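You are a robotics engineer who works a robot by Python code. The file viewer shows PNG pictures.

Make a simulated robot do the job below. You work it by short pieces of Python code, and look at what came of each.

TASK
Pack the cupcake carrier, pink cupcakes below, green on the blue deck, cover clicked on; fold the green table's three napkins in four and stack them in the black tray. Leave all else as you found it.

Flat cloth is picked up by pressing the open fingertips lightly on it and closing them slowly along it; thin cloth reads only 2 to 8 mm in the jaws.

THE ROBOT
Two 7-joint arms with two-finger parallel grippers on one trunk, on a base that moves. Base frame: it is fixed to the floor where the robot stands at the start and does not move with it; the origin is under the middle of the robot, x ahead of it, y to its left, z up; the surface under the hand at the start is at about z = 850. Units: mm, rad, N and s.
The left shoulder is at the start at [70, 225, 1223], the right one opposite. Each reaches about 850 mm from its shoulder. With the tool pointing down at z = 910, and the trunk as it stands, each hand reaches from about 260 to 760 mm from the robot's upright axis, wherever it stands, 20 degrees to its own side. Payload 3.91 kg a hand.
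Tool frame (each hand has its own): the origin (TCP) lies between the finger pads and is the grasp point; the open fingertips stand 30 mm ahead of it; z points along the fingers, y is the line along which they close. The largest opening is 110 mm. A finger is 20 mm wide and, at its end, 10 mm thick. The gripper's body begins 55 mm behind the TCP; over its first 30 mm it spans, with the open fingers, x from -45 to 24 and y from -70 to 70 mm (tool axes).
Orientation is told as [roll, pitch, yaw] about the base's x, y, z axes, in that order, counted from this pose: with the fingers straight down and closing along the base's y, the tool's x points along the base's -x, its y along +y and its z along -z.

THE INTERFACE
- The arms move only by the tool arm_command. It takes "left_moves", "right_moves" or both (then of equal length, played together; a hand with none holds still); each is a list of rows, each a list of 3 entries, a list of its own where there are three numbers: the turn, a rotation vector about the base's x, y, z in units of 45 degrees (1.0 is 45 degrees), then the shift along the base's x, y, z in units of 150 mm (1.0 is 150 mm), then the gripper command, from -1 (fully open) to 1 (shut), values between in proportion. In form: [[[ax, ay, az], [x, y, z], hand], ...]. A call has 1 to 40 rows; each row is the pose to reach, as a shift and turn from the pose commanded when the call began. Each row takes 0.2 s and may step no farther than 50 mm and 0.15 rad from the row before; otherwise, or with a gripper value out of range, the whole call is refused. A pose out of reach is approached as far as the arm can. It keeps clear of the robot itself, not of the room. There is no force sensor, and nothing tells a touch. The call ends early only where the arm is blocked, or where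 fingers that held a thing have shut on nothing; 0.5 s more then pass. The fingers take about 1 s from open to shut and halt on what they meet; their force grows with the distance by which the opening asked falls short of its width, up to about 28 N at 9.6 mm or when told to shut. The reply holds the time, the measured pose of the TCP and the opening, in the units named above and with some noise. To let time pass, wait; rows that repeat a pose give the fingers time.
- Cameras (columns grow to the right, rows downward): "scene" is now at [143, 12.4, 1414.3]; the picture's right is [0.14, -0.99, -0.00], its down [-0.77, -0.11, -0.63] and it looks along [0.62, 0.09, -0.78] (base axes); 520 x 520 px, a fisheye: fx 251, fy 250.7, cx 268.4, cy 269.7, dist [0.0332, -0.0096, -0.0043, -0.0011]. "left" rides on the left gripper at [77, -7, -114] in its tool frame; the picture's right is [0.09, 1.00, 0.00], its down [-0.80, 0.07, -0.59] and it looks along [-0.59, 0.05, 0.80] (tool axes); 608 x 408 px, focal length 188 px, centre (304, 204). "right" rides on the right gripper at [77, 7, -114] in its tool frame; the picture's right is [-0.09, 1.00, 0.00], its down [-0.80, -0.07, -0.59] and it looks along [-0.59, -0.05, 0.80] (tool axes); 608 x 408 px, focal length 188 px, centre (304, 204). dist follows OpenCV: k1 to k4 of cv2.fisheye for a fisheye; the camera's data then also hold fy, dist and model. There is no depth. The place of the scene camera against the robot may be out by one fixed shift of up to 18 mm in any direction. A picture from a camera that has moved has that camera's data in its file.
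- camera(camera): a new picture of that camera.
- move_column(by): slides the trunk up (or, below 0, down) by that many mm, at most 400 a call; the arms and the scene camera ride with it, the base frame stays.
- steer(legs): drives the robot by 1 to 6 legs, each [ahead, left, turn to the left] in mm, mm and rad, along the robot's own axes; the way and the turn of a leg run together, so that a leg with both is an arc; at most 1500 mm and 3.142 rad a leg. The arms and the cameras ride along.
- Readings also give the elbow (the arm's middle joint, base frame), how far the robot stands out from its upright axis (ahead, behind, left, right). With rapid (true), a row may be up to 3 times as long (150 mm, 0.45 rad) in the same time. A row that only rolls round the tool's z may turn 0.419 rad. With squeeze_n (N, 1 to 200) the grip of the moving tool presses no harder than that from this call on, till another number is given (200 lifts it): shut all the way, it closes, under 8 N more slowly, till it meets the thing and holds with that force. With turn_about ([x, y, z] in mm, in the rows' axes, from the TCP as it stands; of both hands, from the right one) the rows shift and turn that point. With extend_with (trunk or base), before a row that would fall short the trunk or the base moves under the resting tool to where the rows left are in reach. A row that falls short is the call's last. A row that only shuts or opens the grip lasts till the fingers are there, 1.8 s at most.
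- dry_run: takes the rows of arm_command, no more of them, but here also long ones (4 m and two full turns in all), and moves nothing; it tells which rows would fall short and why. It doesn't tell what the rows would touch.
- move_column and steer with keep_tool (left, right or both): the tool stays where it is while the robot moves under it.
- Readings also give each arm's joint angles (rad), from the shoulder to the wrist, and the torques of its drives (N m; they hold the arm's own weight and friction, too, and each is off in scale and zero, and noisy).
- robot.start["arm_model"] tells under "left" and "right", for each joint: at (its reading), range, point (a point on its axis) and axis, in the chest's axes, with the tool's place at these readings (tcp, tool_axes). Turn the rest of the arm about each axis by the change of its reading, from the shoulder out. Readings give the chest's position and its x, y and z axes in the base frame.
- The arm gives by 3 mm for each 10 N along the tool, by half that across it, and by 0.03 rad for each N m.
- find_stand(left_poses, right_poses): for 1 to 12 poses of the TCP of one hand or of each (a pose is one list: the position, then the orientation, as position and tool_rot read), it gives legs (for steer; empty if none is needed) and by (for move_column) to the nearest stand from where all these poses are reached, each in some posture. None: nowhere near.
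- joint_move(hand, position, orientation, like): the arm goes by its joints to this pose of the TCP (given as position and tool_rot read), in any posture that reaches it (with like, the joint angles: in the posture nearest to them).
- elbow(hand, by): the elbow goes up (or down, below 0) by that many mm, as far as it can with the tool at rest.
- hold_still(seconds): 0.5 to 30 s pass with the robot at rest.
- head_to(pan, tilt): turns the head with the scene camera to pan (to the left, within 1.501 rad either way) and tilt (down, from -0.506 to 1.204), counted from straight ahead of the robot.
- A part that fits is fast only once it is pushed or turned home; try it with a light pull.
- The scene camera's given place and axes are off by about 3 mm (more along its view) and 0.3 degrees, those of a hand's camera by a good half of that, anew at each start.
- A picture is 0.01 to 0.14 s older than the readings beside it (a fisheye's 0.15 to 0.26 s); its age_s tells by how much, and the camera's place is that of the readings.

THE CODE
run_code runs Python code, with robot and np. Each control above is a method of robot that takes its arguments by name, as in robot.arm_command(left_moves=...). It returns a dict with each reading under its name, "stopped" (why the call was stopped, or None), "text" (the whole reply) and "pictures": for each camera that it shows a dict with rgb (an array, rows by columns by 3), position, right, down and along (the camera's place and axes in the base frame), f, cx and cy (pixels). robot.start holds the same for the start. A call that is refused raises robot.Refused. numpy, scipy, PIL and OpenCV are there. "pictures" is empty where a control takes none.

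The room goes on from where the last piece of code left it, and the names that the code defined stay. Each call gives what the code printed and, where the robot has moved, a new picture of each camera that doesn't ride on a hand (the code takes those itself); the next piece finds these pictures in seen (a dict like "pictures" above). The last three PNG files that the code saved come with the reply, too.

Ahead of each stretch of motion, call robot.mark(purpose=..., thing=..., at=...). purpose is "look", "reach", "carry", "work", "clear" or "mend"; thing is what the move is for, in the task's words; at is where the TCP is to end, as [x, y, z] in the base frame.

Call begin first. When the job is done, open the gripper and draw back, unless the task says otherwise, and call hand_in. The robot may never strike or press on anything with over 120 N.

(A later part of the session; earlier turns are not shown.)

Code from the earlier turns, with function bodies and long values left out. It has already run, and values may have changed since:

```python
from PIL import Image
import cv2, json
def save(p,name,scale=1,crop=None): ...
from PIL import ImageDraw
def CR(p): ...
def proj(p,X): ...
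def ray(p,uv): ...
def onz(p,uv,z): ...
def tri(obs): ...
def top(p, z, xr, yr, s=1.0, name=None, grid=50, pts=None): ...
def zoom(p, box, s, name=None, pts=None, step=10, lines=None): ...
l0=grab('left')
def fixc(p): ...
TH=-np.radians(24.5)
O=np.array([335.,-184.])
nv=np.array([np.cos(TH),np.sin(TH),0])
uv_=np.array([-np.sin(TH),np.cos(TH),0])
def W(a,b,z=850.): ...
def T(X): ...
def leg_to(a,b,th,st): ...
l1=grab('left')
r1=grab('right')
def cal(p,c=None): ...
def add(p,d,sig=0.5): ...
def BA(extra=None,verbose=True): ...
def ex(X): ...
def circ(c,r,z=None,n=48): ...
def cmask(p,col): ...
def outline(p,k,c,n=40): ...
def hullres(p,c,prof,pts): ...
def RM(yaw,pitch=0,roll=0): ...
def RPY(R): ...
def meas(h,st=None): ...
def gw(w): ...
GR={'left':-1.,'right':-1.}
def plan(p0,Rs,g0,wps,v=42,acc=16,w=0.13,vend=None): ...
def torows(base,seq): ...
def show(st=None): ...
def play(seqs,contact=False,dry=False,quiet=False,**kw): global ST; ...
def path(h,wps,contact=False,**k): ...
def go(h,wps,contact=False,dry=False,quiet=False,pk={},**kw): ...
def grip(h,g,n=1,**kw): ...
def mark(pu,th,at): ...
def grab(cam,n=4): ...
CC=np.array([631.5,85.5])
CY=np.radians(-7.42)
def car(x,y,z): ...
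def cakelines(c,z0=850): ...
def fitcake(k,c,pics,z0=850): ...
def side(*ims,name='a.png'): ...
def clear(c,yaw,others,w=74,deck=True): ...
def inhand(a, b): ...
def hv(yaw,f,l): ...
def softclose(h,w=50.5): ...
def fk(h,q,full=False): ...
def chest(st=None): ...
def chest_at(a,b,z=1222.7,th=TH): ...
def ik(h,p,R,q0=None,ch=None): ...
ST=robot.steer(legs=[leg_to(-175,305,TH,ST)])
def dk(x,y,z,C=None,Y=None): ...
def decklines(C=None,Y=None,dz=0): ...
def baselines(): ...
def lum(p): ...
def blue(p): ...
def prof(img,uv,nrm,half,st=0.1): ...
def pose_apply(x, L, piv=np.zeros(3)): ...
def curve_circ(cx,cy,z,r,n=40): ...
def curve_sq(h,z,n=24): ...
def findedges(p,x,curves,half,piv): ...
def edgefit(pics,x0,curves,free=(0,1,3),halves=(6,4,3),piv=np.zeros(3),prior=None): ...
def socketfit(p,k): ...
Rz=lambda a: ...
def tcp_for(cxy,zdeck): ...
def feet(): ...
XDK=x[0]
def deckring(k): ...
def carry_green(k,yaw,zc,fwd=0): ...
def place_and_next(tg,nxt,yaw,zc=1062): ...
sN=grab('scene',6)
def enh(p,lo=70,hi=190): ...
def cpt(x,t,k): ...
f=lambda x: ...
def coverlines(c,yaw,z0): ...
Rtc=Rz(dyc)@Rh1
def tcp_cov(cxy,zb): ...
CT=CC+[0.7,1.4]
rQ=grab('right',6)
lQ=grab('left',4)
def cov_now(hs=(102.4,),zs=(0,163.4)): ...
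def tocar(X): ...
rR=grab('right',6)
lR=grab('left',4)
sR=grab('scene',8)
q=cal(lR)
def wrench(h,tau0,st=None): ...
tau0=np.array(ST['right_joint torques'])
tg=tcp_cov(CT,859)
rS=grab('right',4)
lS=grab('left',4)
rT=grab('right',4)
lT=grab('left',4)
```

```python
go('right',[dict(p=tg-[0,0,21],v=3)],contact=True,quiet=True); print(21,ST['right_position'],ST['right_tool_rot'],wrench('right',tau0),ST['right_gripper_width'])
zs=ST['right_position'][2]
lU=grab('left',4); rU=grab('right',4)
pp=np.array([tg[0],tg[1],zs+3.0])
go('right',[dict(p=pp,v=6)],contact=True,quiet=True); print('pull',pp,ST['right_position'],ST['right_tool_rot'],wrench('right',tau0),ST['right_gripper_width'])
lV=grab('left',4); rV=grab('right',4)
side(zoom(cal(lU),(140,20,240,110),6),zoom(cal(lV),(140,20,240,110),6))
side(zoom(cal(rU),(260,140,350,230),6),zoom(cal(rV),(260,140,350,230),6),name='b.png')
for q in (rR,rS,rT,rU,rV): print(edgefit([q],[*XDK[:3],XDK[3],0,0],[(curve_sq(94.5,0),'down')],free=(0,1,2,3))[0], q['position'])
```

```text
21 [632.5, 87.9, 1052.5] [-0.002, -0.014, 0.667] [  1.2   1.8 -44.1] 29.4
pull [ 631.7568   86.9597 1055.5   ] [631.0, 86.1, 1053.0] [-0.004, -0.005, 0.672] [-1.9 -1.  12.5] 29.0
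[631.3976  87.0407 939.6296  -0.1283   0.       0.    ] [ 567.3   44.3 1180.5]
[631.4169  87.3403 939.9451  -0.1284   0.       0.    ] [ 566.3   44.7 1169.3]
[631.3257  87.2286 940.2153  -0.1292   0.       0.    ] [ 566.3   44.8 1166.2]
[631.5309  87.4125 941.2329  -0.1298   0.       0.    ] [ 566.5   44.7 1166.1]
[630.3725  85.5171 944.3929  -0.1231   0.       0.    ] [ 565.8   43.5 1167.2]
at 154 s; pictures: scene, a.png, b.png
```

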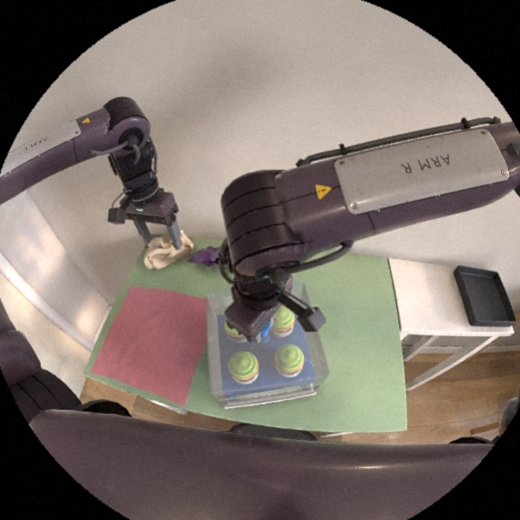

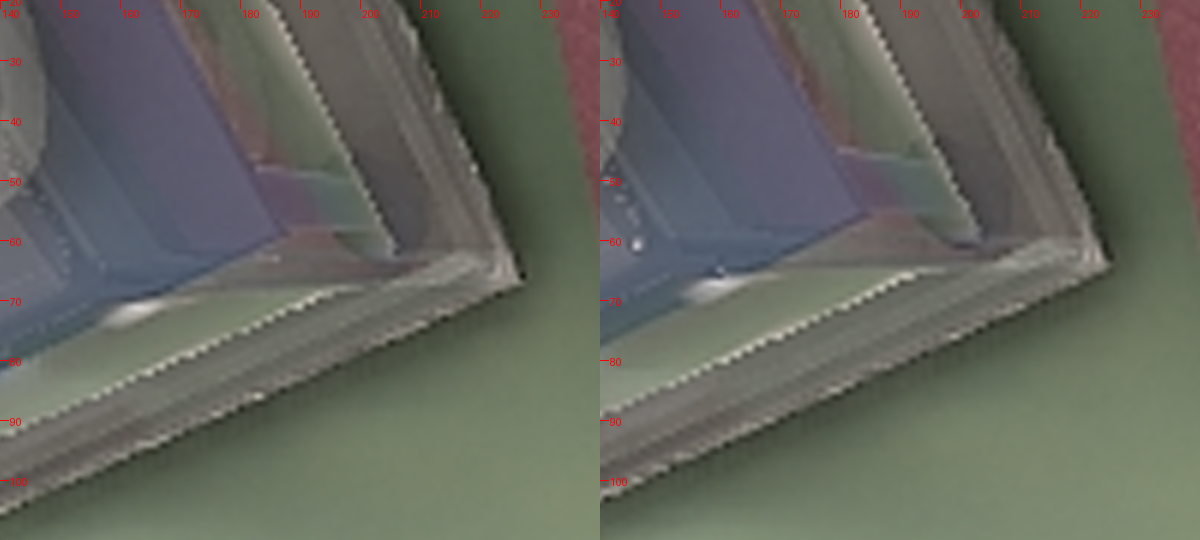

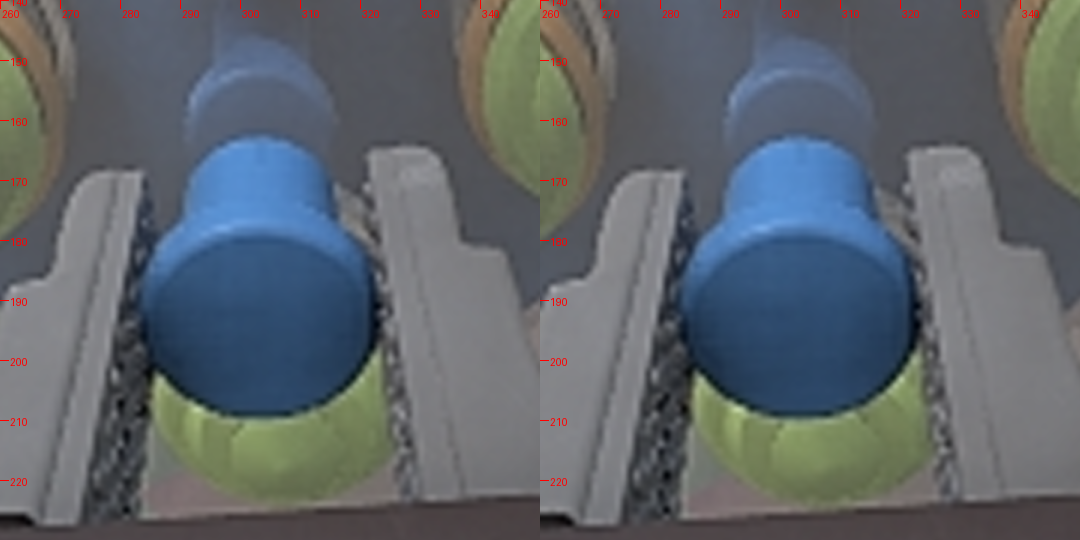

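```python
go('right',[dict(p=[tg[0],tg[1],zs-0.5],v=3)],contact=True,quiet=True); print(ST['right_position'],wrench('right',tau0))
mark('clear','cover',[tg[0],tg[1],1115])
grip('right',gw(50),quiet=True)
p,_=meas('right')
go('right',[dict(p=[p[0],p[1],1112],v=30)])
rW=grab('right',4); lW=grab('left',6); sW=grab('scene',6)
side(zoom(cal(lU),(140,20,240,110),6),zoom(cal(lW),(140,20,240,110),6))
side(zoom(cal(l1),(262,180,378,240),10),name='b.png')
zoom(cal(r1),(430,155,608,240),7,'c.png')
```

```text
[630.9, 85.3, 1052.5] [1.6 3.  1.3]
left [ 871.1  251.5 1099.5] T [ 307.2  618.6 1099.5] [-0.003 -0.007 -0.536] w 74.2 q [2.334, 0.894, -2.274, 1.758, -1.41, 0.422, 2.197]
right [ 631.9   86.2 1111.8] T [ 158.1  369.  1111.8] [ 0.    -0.003  0.672] w 50.2 q [2.314, 0.063, -1.826, 1.948, -1.082, 0.607, 2.416]
t 156.9 stopped None
at 157 s; pictures: scene, a.png, b.png, c.png
```

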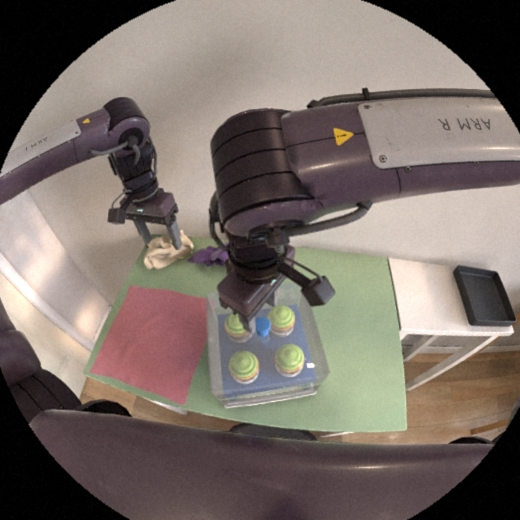

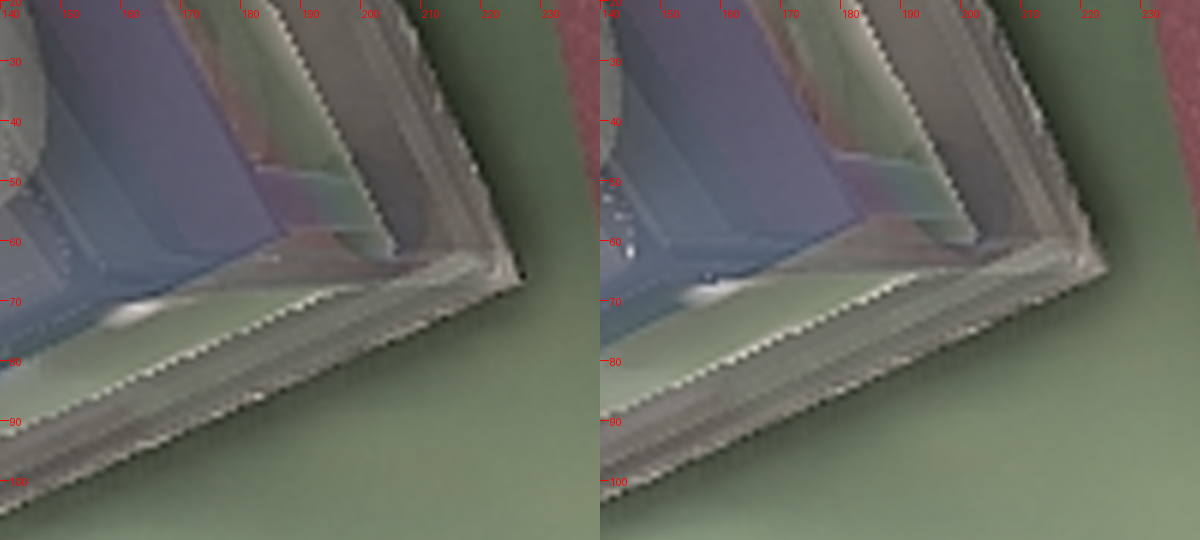

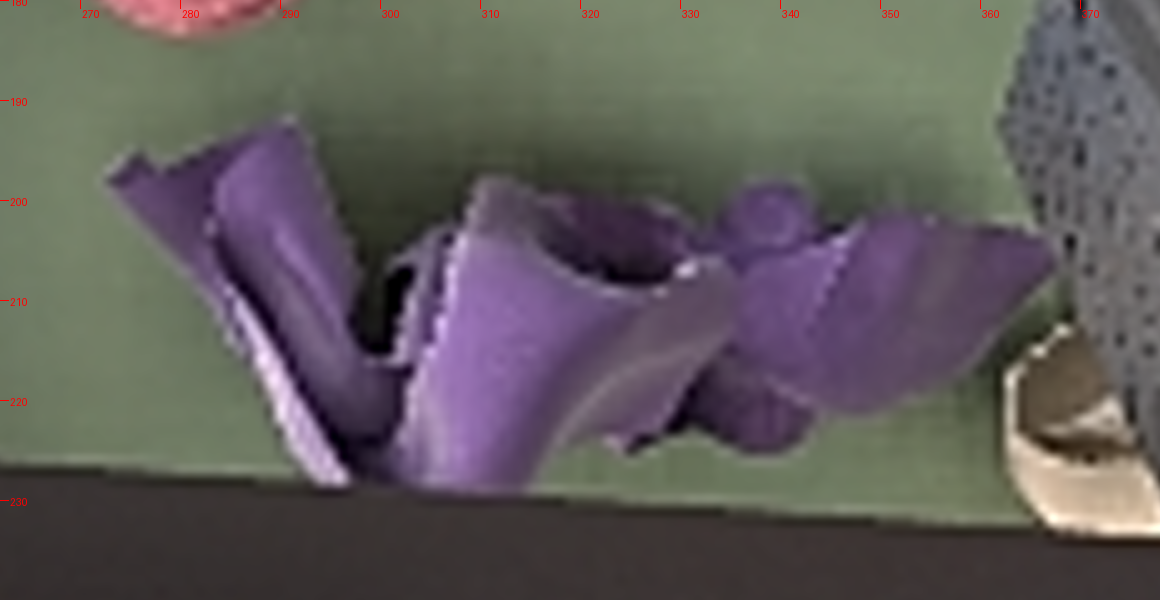

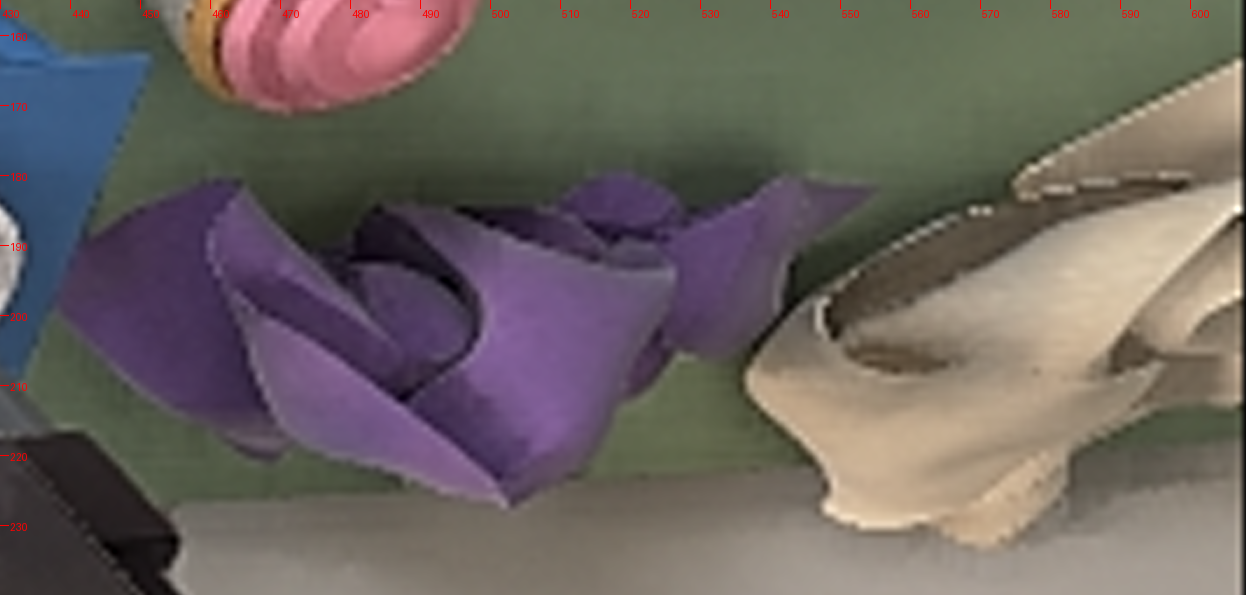

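```python
def topT(p,z,ar,br,s=1.0,name=None,grid=50,pts=None,lines=None):
    p=cal(p); A,B=np.meshgrid(np.arange(ar[1],ar[0],-1/s),np.arange(br[1],br[0],-1/s),indexing='ij')
    X=np.array([O[0],O[1],z])+A[...,None]*nv+B[...,None]*uv_
    uv=proj(p,X).astype(np.float32); im=cv2.remap(p['rgb'],uv[...,0],uv[...,1],cv2.INTER_CUBIC)
    I=Image.fromarray(im); d=ImageDraw.Draw(I,'RGBA')
    if grid:
        for x in range(int(np.ceil(ar[0]/grid)*grid),int(ar[1])+1,grid):
            d.line([(0,(ar[1]-x)*s),(I.width,(ar[1]-x)*s)],fill=(0,0,0,45)); d.text((2,(ar[1]-x)*s),str(x),fill=(255,0,0,255))
        for y in range(int(np.ceil(br[0]/grid)*grid),int(br[1])+1,grid):
            d.line([((br[1]-y)*s,0),((br[1]-y)*s,I.height)],fill=(0,0,0,45)); d.text(((br[1]-y)*s+2,2),str(y),fill=(255,0,0,255))
    for q in (pts or []):
        u,v=(br[1]-q[1])*s,(ar[1]-q[0])*s; d.ellipse([u-3,v-3,u+3,v+3],outline=(0,0,255,255))
    for L in (lines or []): d.line([((br[1]-q[1])*s,(ar[1]-q[0])*s) for q in L],fill=(0,0,255,200))
    if name: I.save(name)
    return I
topT(sN,850,(-50,620),(200,900),1.5,'a.png')
side(topT(sW,850,(230,620),(-560,50),1.1),topT(sW,885,(230,620),(-560,50),1.1),name='b.png')
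side(topT(l0,850,(-50,620),(450,900),1.3),topT(lW,850,(-50,620),(450,900),1.3),name='c.png')
```

```text
at 157 s; pictures: a.png, b.png, c.png
```

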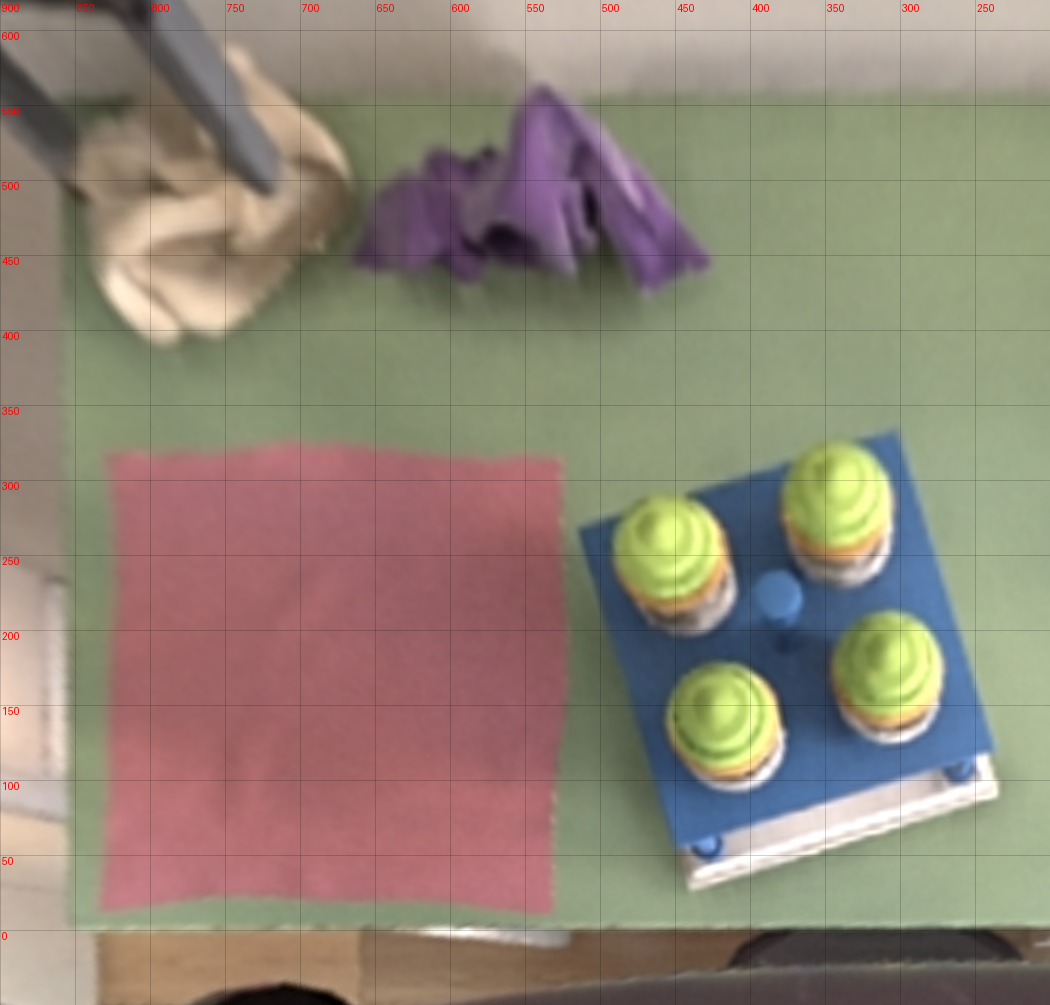

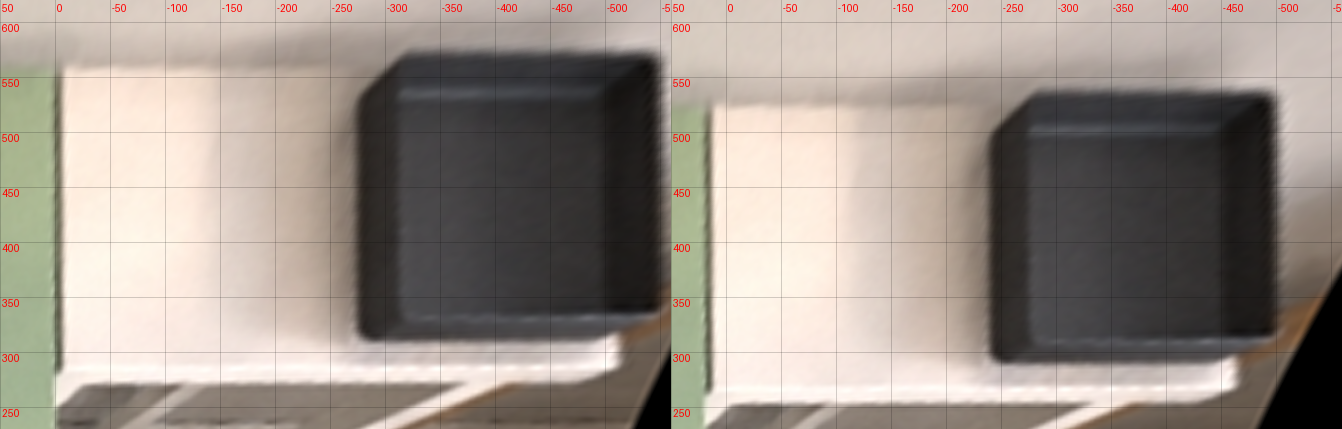

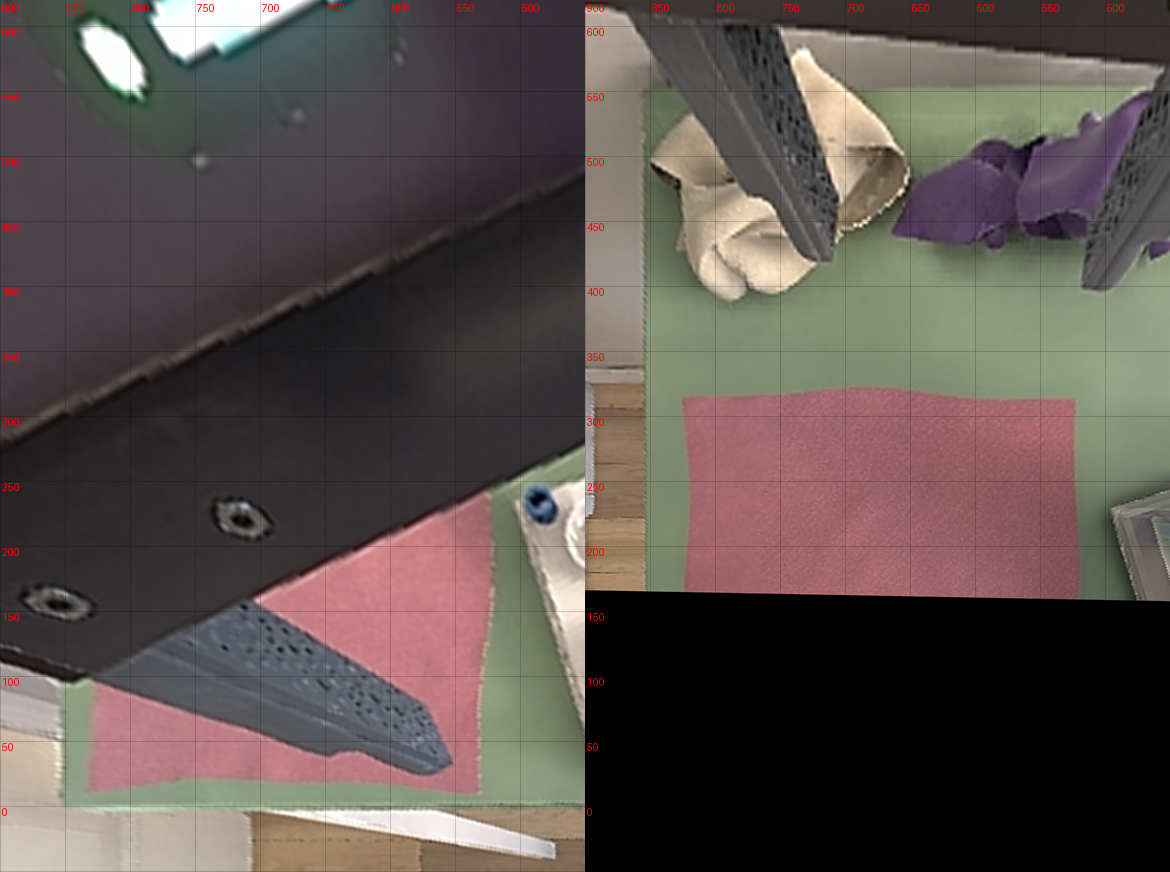

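```python
def RT(deg,pitch=0,roll=0): return Rz(TH+np.radians(deg))@RM(0,np.radians(pitch),np.radians(roll))
import itertools,time
def margin(poses,ch):
    worst=(9,None)
    for h,p,R,q0 in poses:
        q,e,m,j=ik(h,p,R,q0=q0,ch=ch)
        if e>1: m=-e/100
        if m<worst[0]: worst=(m,h,j,T(p).round(0).tolist())
    return worst
qn=[2.0,0.5,-2.0,1.7,-1.2,0.3,2.3]
def q7(v): return qn[:6]+[v]
def seqposes(near,far,yn,yf):
    P_=[]
    for b,z in [(678,882),(590,1035),(750,890)]:
        P_+=[(near,W(56,b,z),RT(yn),q7(2.3 if yn==0 else -0.6)),(far,W(268,b,z),RT(yf),q7(2.3 if yf==0 else -0.6))]
    for z in (885,1060): P_+=[('right',W(162,640,z),RT(90),q7(1.3)),('left',W(162,742,z),RT(-90),q7(1.3))]
    return P_
t0=time.time()
for hd,a,b in [(0,-290,660),(-20,-270,760),(-30,-250,820),(-30,-270,900),(20,-290,540),(30,-260,480),(30,-270,400)]:
    ch=chest_at(a,b,1263,TH+np.radians(hd))
    near,far=('right','left') if hd<=0 else ('left','right')
    print(hd,a,b,near,margin(seqposes(near,far,0,0),ch),margin(seqposes(near,far,0,180),ch))
print(time.time()-t0)
```

```text
0 -290 660 right (-0.40399999999999997, 'right', 5, [56.0, 590.0, 1035.0]) (-0.40399999999999997, 'right', 5, [56.0, 590.0, 1035.0])
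-20 -270 760 right (0.0, 'right', 7, [56.0, 750.0, 890.0]) (0.0, 'right', 7, [56.0, 750.0, 890.0])
-30 -250 820 right (-0.09, 'left', 5, [268.0, 590.0, 1035.0]) (0.12, 'right', 7, [56.0, 750.0, 890.0])
-30 -270 900 right (0.06, 'left', 7, [268.0, 750.0, 890.0]) (0.15, 'left', 2, [268.0, 590.0, 1035.0])
20 -290 540 left (0.0, 'left', 5, [56.0, 590.0, 1035.0]) (0.0, 'left', 5, [56.0, 590.0, 1035.0])
30 -260 480 left (-0.132, 'right', 5, [268.0, 590.0, 1035.0]) (0.05, 'left', 7, [56.0, 590.0, 1035.0])
30 -270 400 left (-0.264, 'right', 7, [268.0, 750.0, 890.0]) (-0.214, 'right', 3, [268.0, 750.0, 890.0])
7.206404209136963
at 157 s; pictures: none, as the robot has not moved
```

```python
def tipT(a,b,ztip,R): return W(a,b,ztip)-R[:,2]*30
RR=RT(90,pitch=10); RL=RT(-90)
print('right tool z in T',(RR[:,2]@nv).round(2),(RR[:,2]@uv_).round(2))
ch=chest_at(-280,665,1263)
P_=[]
for a,z in [(162,852),(162,920),(300,1010),(115,858)]: P_+=[('right',tipT(a,585,z,RR),RR,q7(1.3)),('left',tipT(a,770,z,RL),RL,q7(1.3))]
print(margin(P_,ch))
mark('reach','pink napkin',W(162,678,882))
ST=robot.steer(legs=[leg_to(-280,665,TH,ST)]); print(ST['stopped'],T(ST['robot x, y, heading'][:2]),ST['robot x, y, heading']); show()
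CMD={h:meas(h) for h in GR}
wl=[dict(p=tipT(162,790,960,RL),R=RL,g=gw(54),r=30),dict(p=tipT(162,770,880,RL),v=25)]
wr=[dict(p=tipT(150,600,1040,RR),R=RR,g=gw(54),r=30),dict(p=tipT(162,585,880,RR),v=25)]
r=play({'left':path('left',wl),'right':path('right',wr)},dry=True)
sX=grab('scene',6); lX=grab('left',2); rX=grab('right',2)
side(topT(sX,850,(-50,620),(400,900),1.3),topT(rX,850,(-50,620),(400,900),1.3))
```

```text
right tool z in T -0.0 -0.17
(0.23, 'right', 3, [300.0, 590.0, 1040.0])
None [-281.4351  667.7106    0.    ] [355.8, 540.3, -0.429]
left [ 926.3  626.3 1099.5] T [ 202.   982.5 1099.5] [-0.003 -0.007 -0.536] w 74.2 q [2.334, 0.894, -2.274, 1.758, -1.41, 0.422, 2.197]
right [ 686.9  461.2 1111.9] T [  52.7  733.  1111.9] [-0.002 -0.003  0.672] w 50.2 q [2.316, 0.063, -1.824, 1.948, -1.082, 0.607, 2.416]
t 160.1 stopped None
19 rows; every row is in reach
at 160 s; pictures: scene, a.png
```

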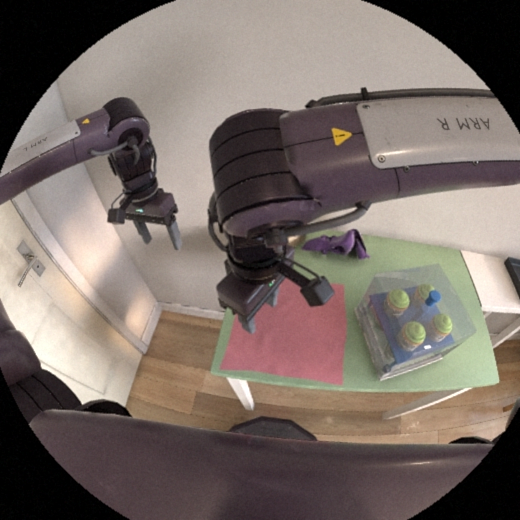

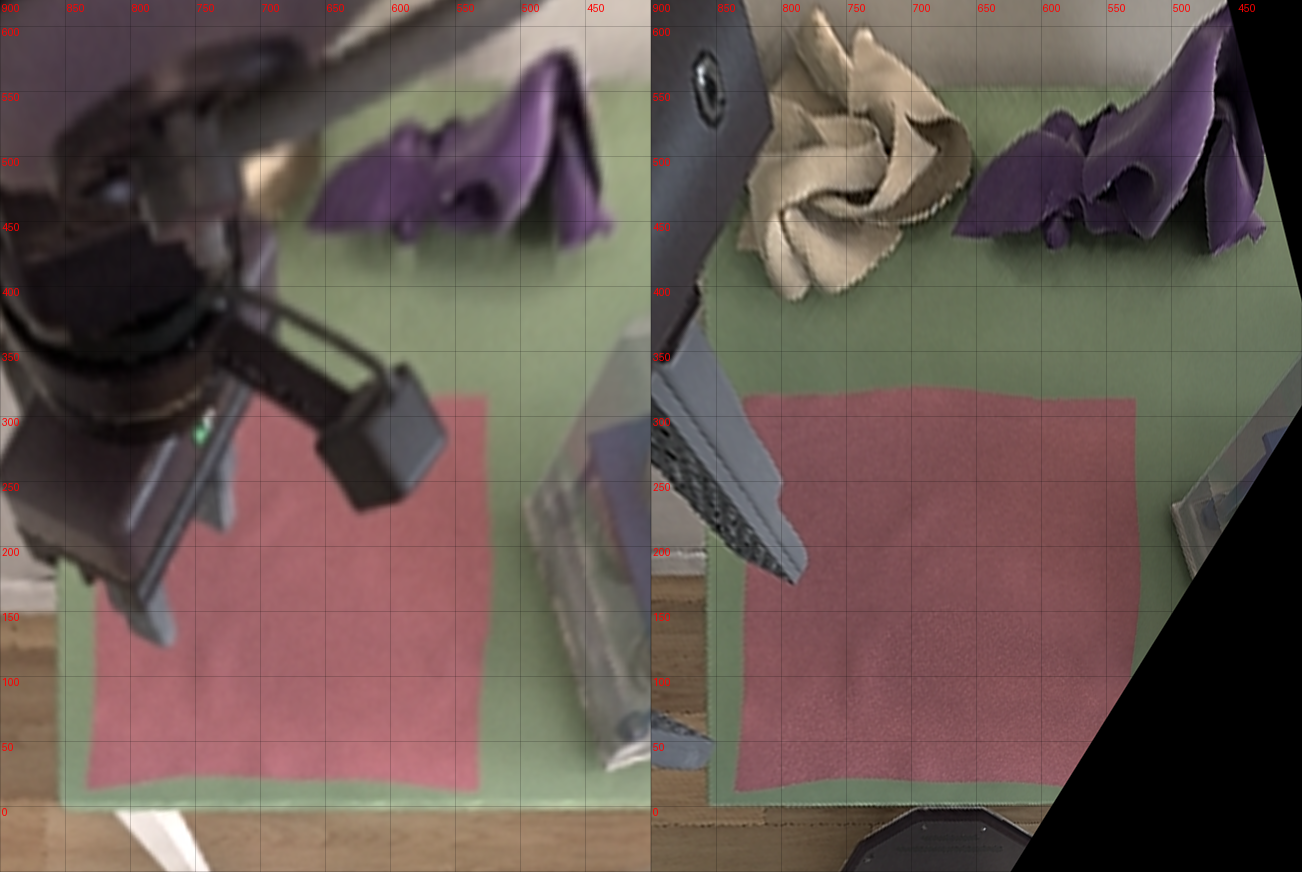

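```python
wl=[dict(p=tipT(166,785,960,RL),R=RL,g=gw(54),r=30),dict(p=tipT(166,770,860,RL),v=25)]
wr=[dict(p=tipT(160,592,1045,RR),R=RR,g=gw(54),r=25),dict(p=tipT(164,585,860,RR),v=30)]
play({'left':path('left',wl),'right':path('right',wr)})
TAU={h:np.array(ST[h+'_joint torques']) for h in GR}
lX=grab('left',2); rX=grab('right',2)
side(zoom(lX,(100,0,508,240),1.6,step=0),zoom(rX,(100,0,508,240),1.6,step=0))
```

```text
left [804.7 446.7 890.4] T [165.9 768.7 890.4] [-0.002  0.    -1.995] w 53.1 q [1.815, 0.361, -2.244, 1.773, -0.956, 0.11, 1.372]
right [729.  285.2 889. ] T [164.  590.3 889. ] [0.002 0.176 1.14 ] w 53.1 q [1.819, 0.14, -2.264, 1.672, -1.073, 0.166, 1.48]
t 165.3 stopped None
at 165 s; pictures: scene, a.png
```

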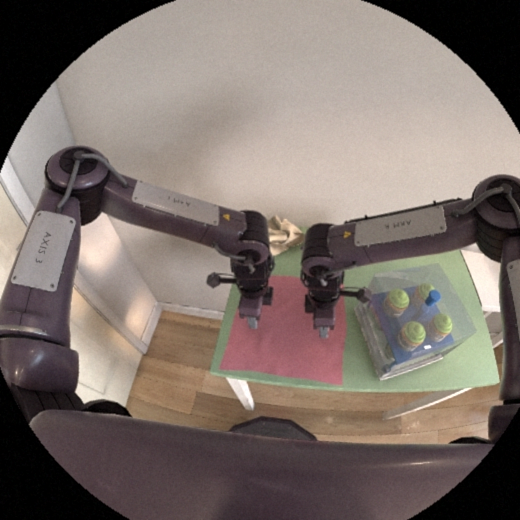

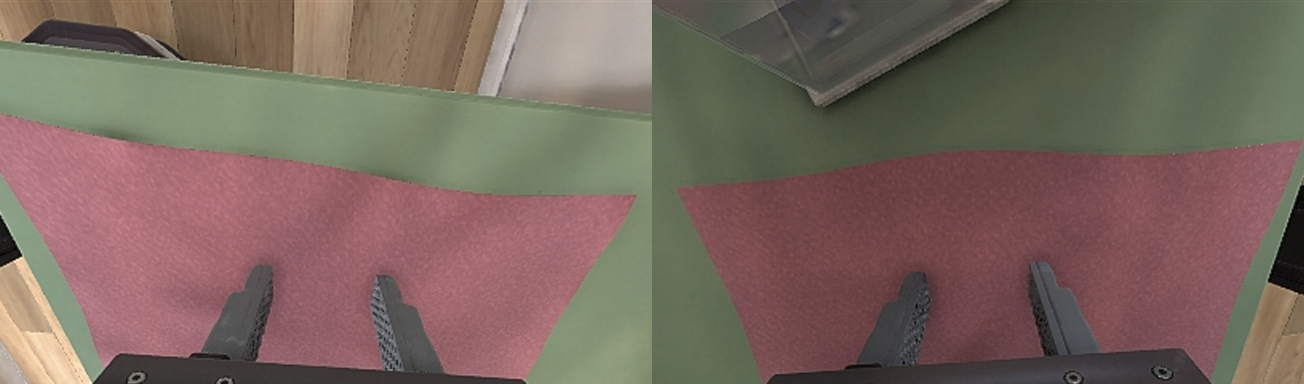

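```python
def both(wl,wr,contact=False,pk={},**k):
    return play({'left':path('left',wl,contact,**pk),'right':path('right',wr,contact,**pk)},contact=contact,**k)
def rep():
    for h in GR:
        p,R=meas(h); print(h,'tip',T(p+R[:,2]*30).round(1),'cmd',T(CMD[h][0]+CMD[h][1][:,2]*30).round(1),'w',ST[h+'_gripper_width'],'F',wrench(h,TAU[h]),np.round(ST[h+'_tool_rot'],3))
both([dict(p=tipT(166,770,849.5,RL),R=RL,v=5)],[dict(p=tipT(164,585,851,RR),R=RR,v=5)],quiet=True); rep()
```

```text
left tip [166.2 769.9 851. ] cmd [166.  770.  849.5] w 53.1 F [ 0.4 -0.8 -4.9] [ 0.     0.    -2.004]
right tip [164.2 585.5 853. ] cmd [164. 585. 851.] w 53.1 F [ 0.1 -0.3 -5.6] [-0.002  0.174  1.147]
at 166 s; pictures: scene
```

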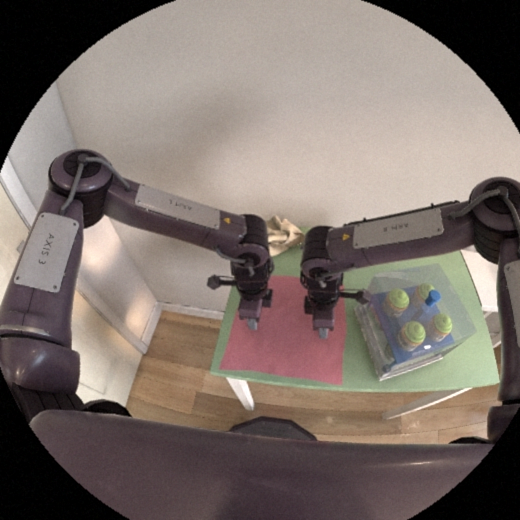

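```python
def slowclose(hs,w0,n=8):
    ws=list(np.linspace(w0,0,n+1)[1:])+[0,0]
    return play({h:[(CMD[h][0],CMD[h][1],gw(w)) for w in ws] for h in hs},contact=True,quiet=True,squeeze_n=200)
mark('work','pink napkin',W(165,678,882))
slowclose(['left','right'],54); rep()
lX=grab('left',2); rX=grab('right',2); sX=grab('scene',4)
side(zoom(lX,(100,0,508,240),1.6,step=0),zoom(rX,(100,0,508,240),1.6,step=0))
topT(sX,850,(-50,450),(450,900),1.6,'b.png')
```

```text
left tip [166.4 769.7 851. ] cmd [166.  770.  849.5] w 2.0 F [ 0.2 -0.4 -4.9] [ 0.002 -0.004 -1.998]
right tip [164.3 585.7 853. ] cmd [164. 585. 851.] w 2.0 F [ 0.3 -0.1 -6. ] [-0.004  0.176  1.148]
at 175 s; pictures: scene, a.png, b.png
```

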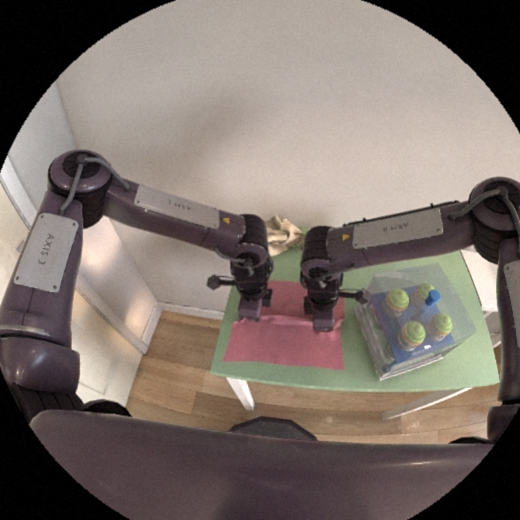

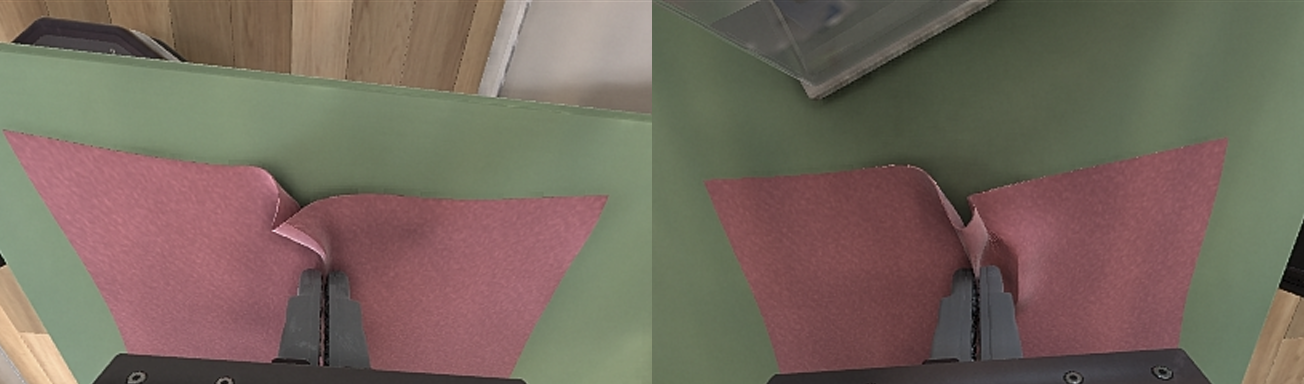

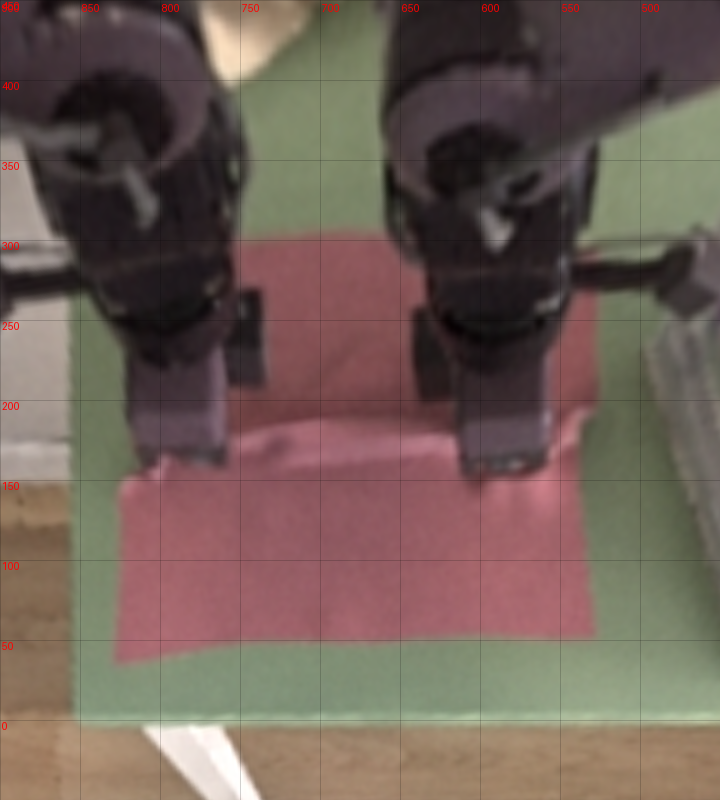

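```python
side(topT(lX,851,(-20,350),(690,870),2.2),topT(rX,851,(-20,350),(490,670),2.2))
side(zoom(lX,(250,90,350,230),5.5),zoom(rX,(250,90,350,230),5.5),name='b.png')
```

```text
at 175 s; pictures: a.png, b.png
```

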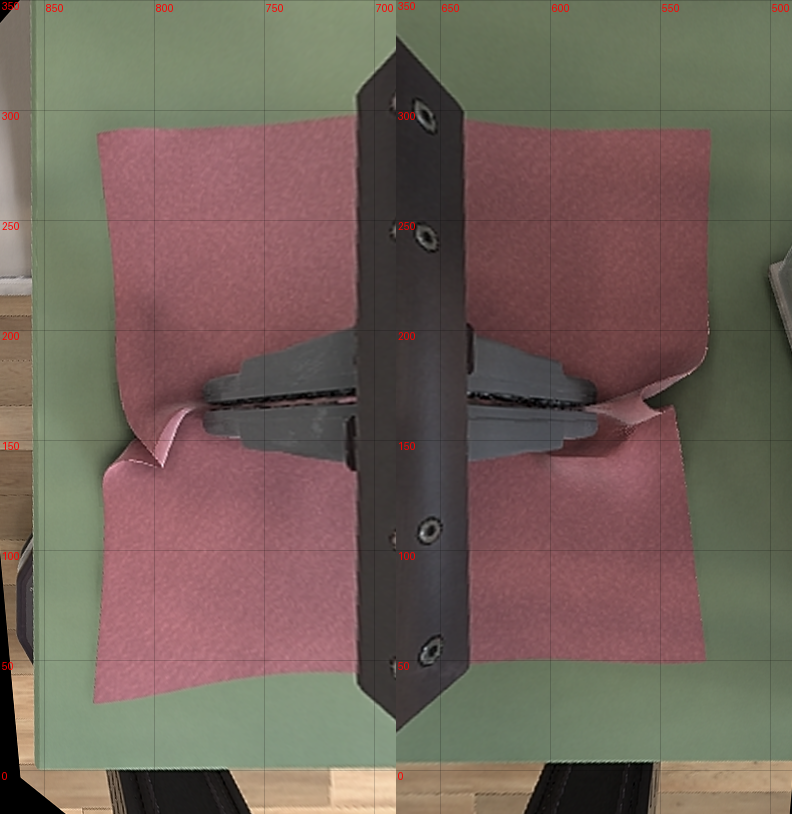

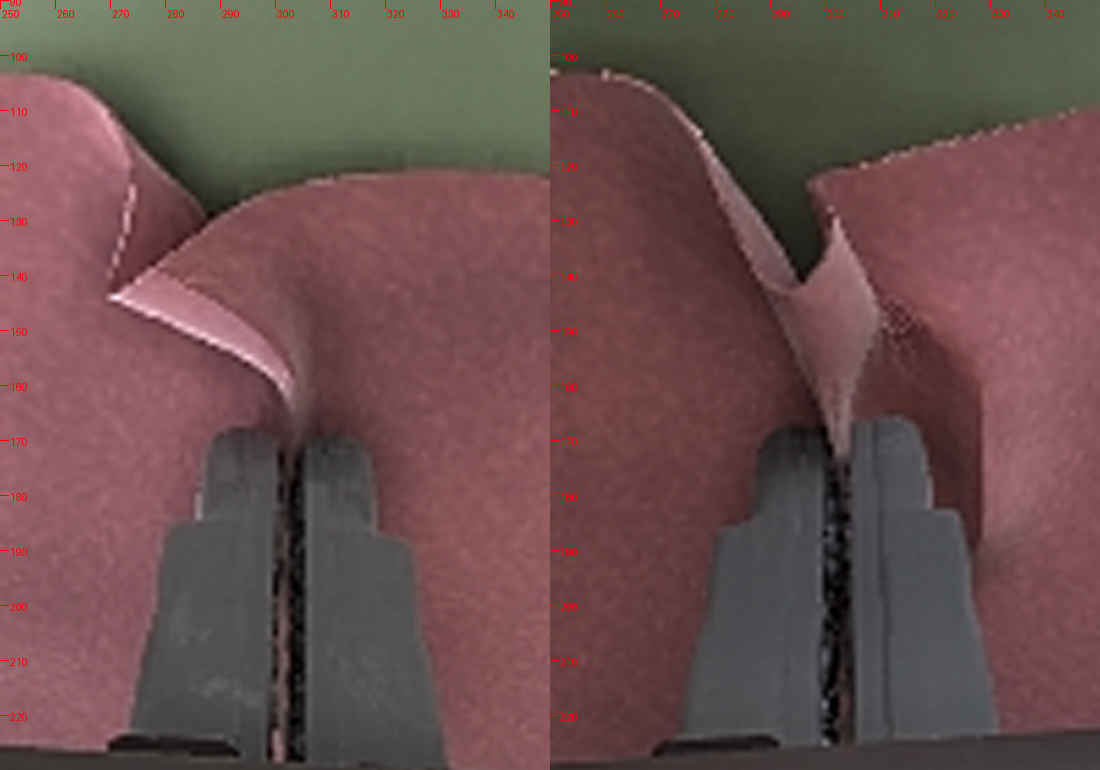

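```python
both([dict(p=tipT(160,772,1000,RL),R=RL,v=22)],[dict(p=tipT(158,584,1001,RR),R=RR,v=22)],contact=True,pk=dict(acc=8),quiet=True); rep()
lX=grab('left',2); rX=grab('right',2); sX=grab('scene',4)
side(zoom(lX,(150,40,458,240),2.1,step=0),zoom(rX,(150,40,458,240),2.1,step=0))
zoom(sX,(200,240,380,400),5,'b.png')
```

```text
left tip [160.1 771.6 999.4] cmd [ 160.  772. 1000.] w 2.0 F [ 2.  -4.6 -5.1] [ 0.    -0.005 -1.998]
right tip [ 157.6  584.  1001.5] cmd [ 158.  584. 1001.] w 2.0 F [ 4.3 -0.3 -5.9] [-0.002  0.176  1.148]
at 179 s; pictures: scene, a.png, b.png
```

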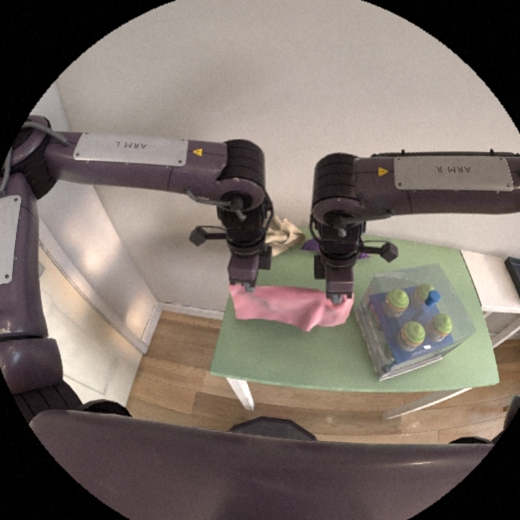

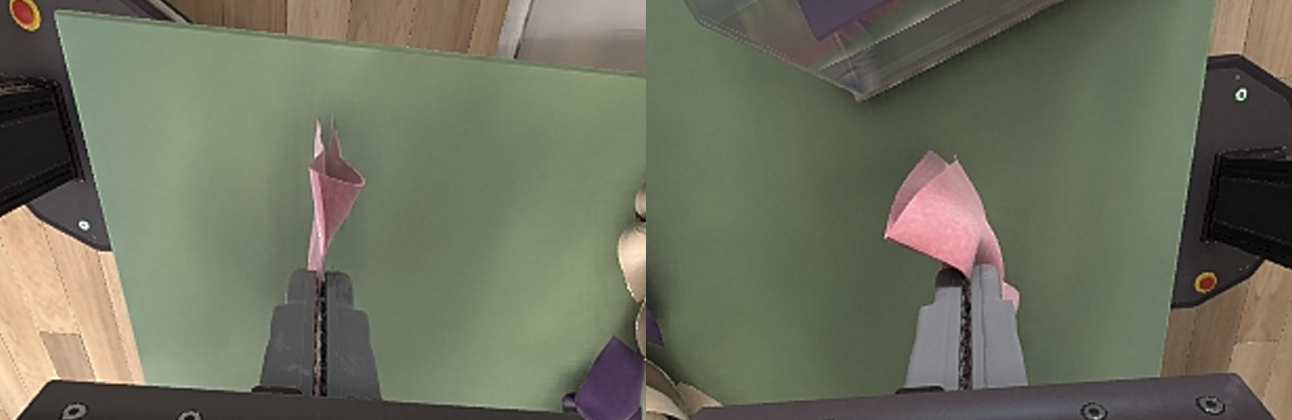

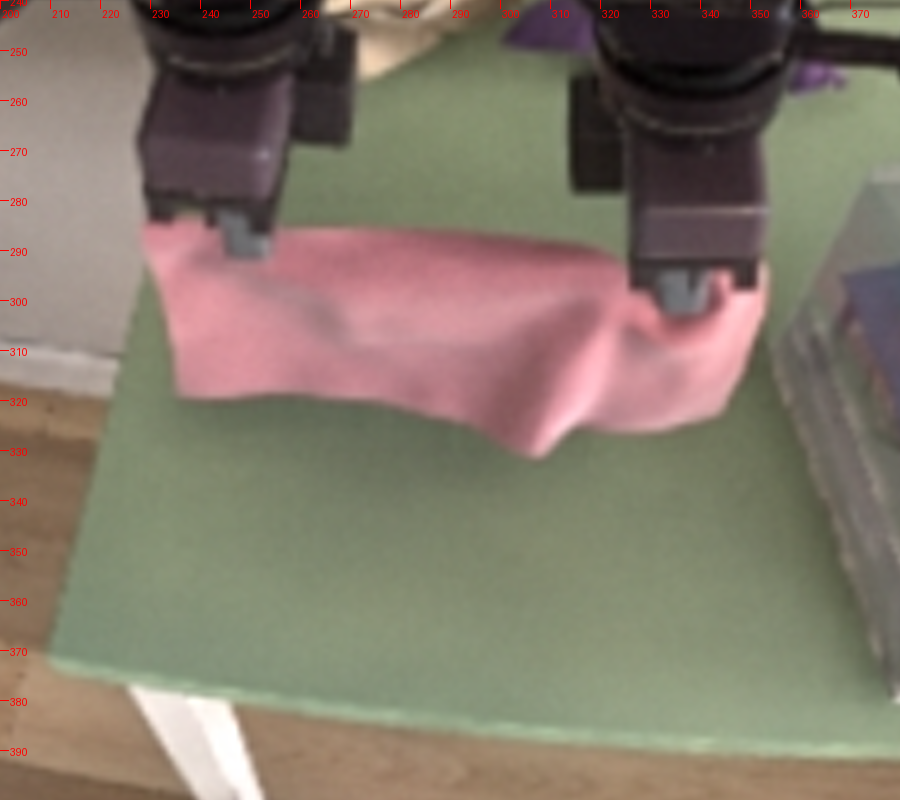

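```python
def sweep(h,R,b,pts): return [dict(p=tipT(a,b,z,R),R=R,r=30,v=18) for a,z in pts]
pts=[(190,970),(275,895),(325,859)]
wl=sweep('left',RL,776,pts); wr=sweep('right',RR,588,[(a-2,z+1) for a,z in pts])
r=both(wl,wr,contact=True,pk=dict(acc=7),dry=True)
if 'every row' in r['text']:
    both(wl,wr,contact=True,pk=dict(acc=7),quiet=True); rep()
lX=grab('left',2); rX=grab('right',2); sX=grab('scene',4)
side(topT(lX,853,(100,420),(690,870),2.2),topT(rX,853,(100,420),(490,670),2.2),topT(sX,853,(100,420),(490,870),1.5))
```

```text
16 rows; every row is in reach
left tip [325.4 775.1 859. ] cmd [325. 776. 859.] w 2.0 F [2.2 1.1 4.7] [ 0.005 -0.003 -1.998]
right tip [322.9 587.7 860.1] cmd [323. 588. 860.] w 2.0 F [ 2.7 -3.   4. ] [-0.002  0.176  1.148]
at 183 s; pictures: scene, a.png
```

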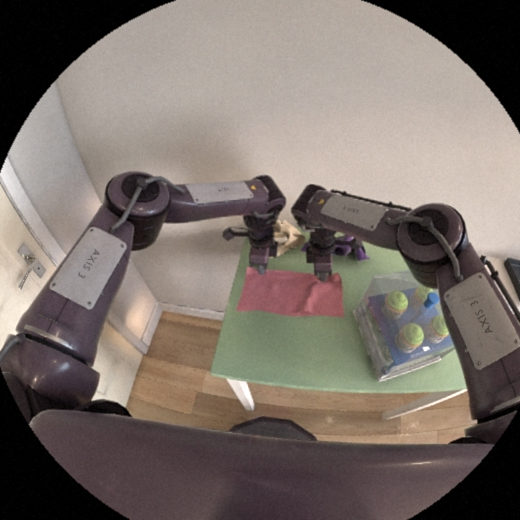

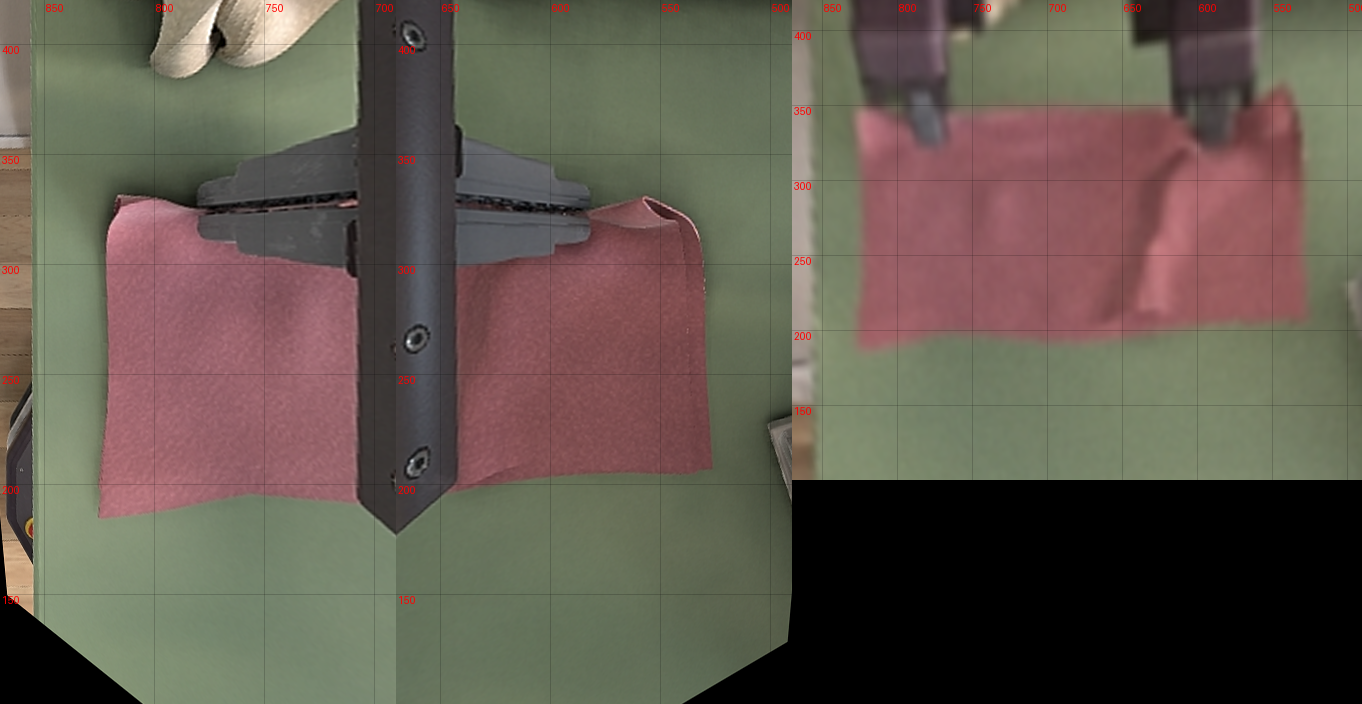

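```python
mark('clear','pink napkin',W(335,678,950))
play({'left':[(tipT(329,776,859,RL),RL,gw(36))],'right':[(tipT(327,588,860,RR),RR,gw(36))]},contact=True,quiet=True)
wl=[dict(p=tipT(338,776,900,RL),g=gw(50),r=15,v=20),dict(p=tipT(300,900,1000,RL))]
R2=RT(0)
wr=[dict(p=tipT(336,588,900,RR),g=gw(50),r=15,v=20),dict(p=tipT(300,640,950,RT(45)),R=RT(45),r=40),dict(p=tipT(271,678,915,R2),R=R2,g=gw(54))]
r=both(wl,wr+[dict(p=tipT(271,678,850,R2)),dict(p=tipT(271,678,1020,R2))],dry=True)
if 'every row' in r['text']:
    mark('reach','pink napkin',W(271,678,882))
    both(wl,wr)
lX=grab('left',2); rX=grab('right',3); sX=grab('scene',4)
side(topT(rX,853,(150,400),(490,870),1.7),topT(sX,853,(150,400),(490,870),1.7))
zoom(lX,(100,40,508,240),3,'b.png',step=0)
```

```text
25 rows; every row is in reach
left [ 981.4  511.7 1029.8] T [ 299.7  901.1 1029.8] [ 0.003 -0.005 -2.   ] w 50.2 q [1.948, 0.534, -2.131, 1.326, -1.288, 0.396, 0.759]
right [862.7 320.1 944.7] T [271.1 677.5 944.7] [-0.004 -0.005 -0.426] w 53.1 q [1.639, 0.012, -1.915, 1.072, -1.297, 0.213, 2.646]
t 188.6 stopped None
at 189 s; pictures: scene, a.png, b.png
```

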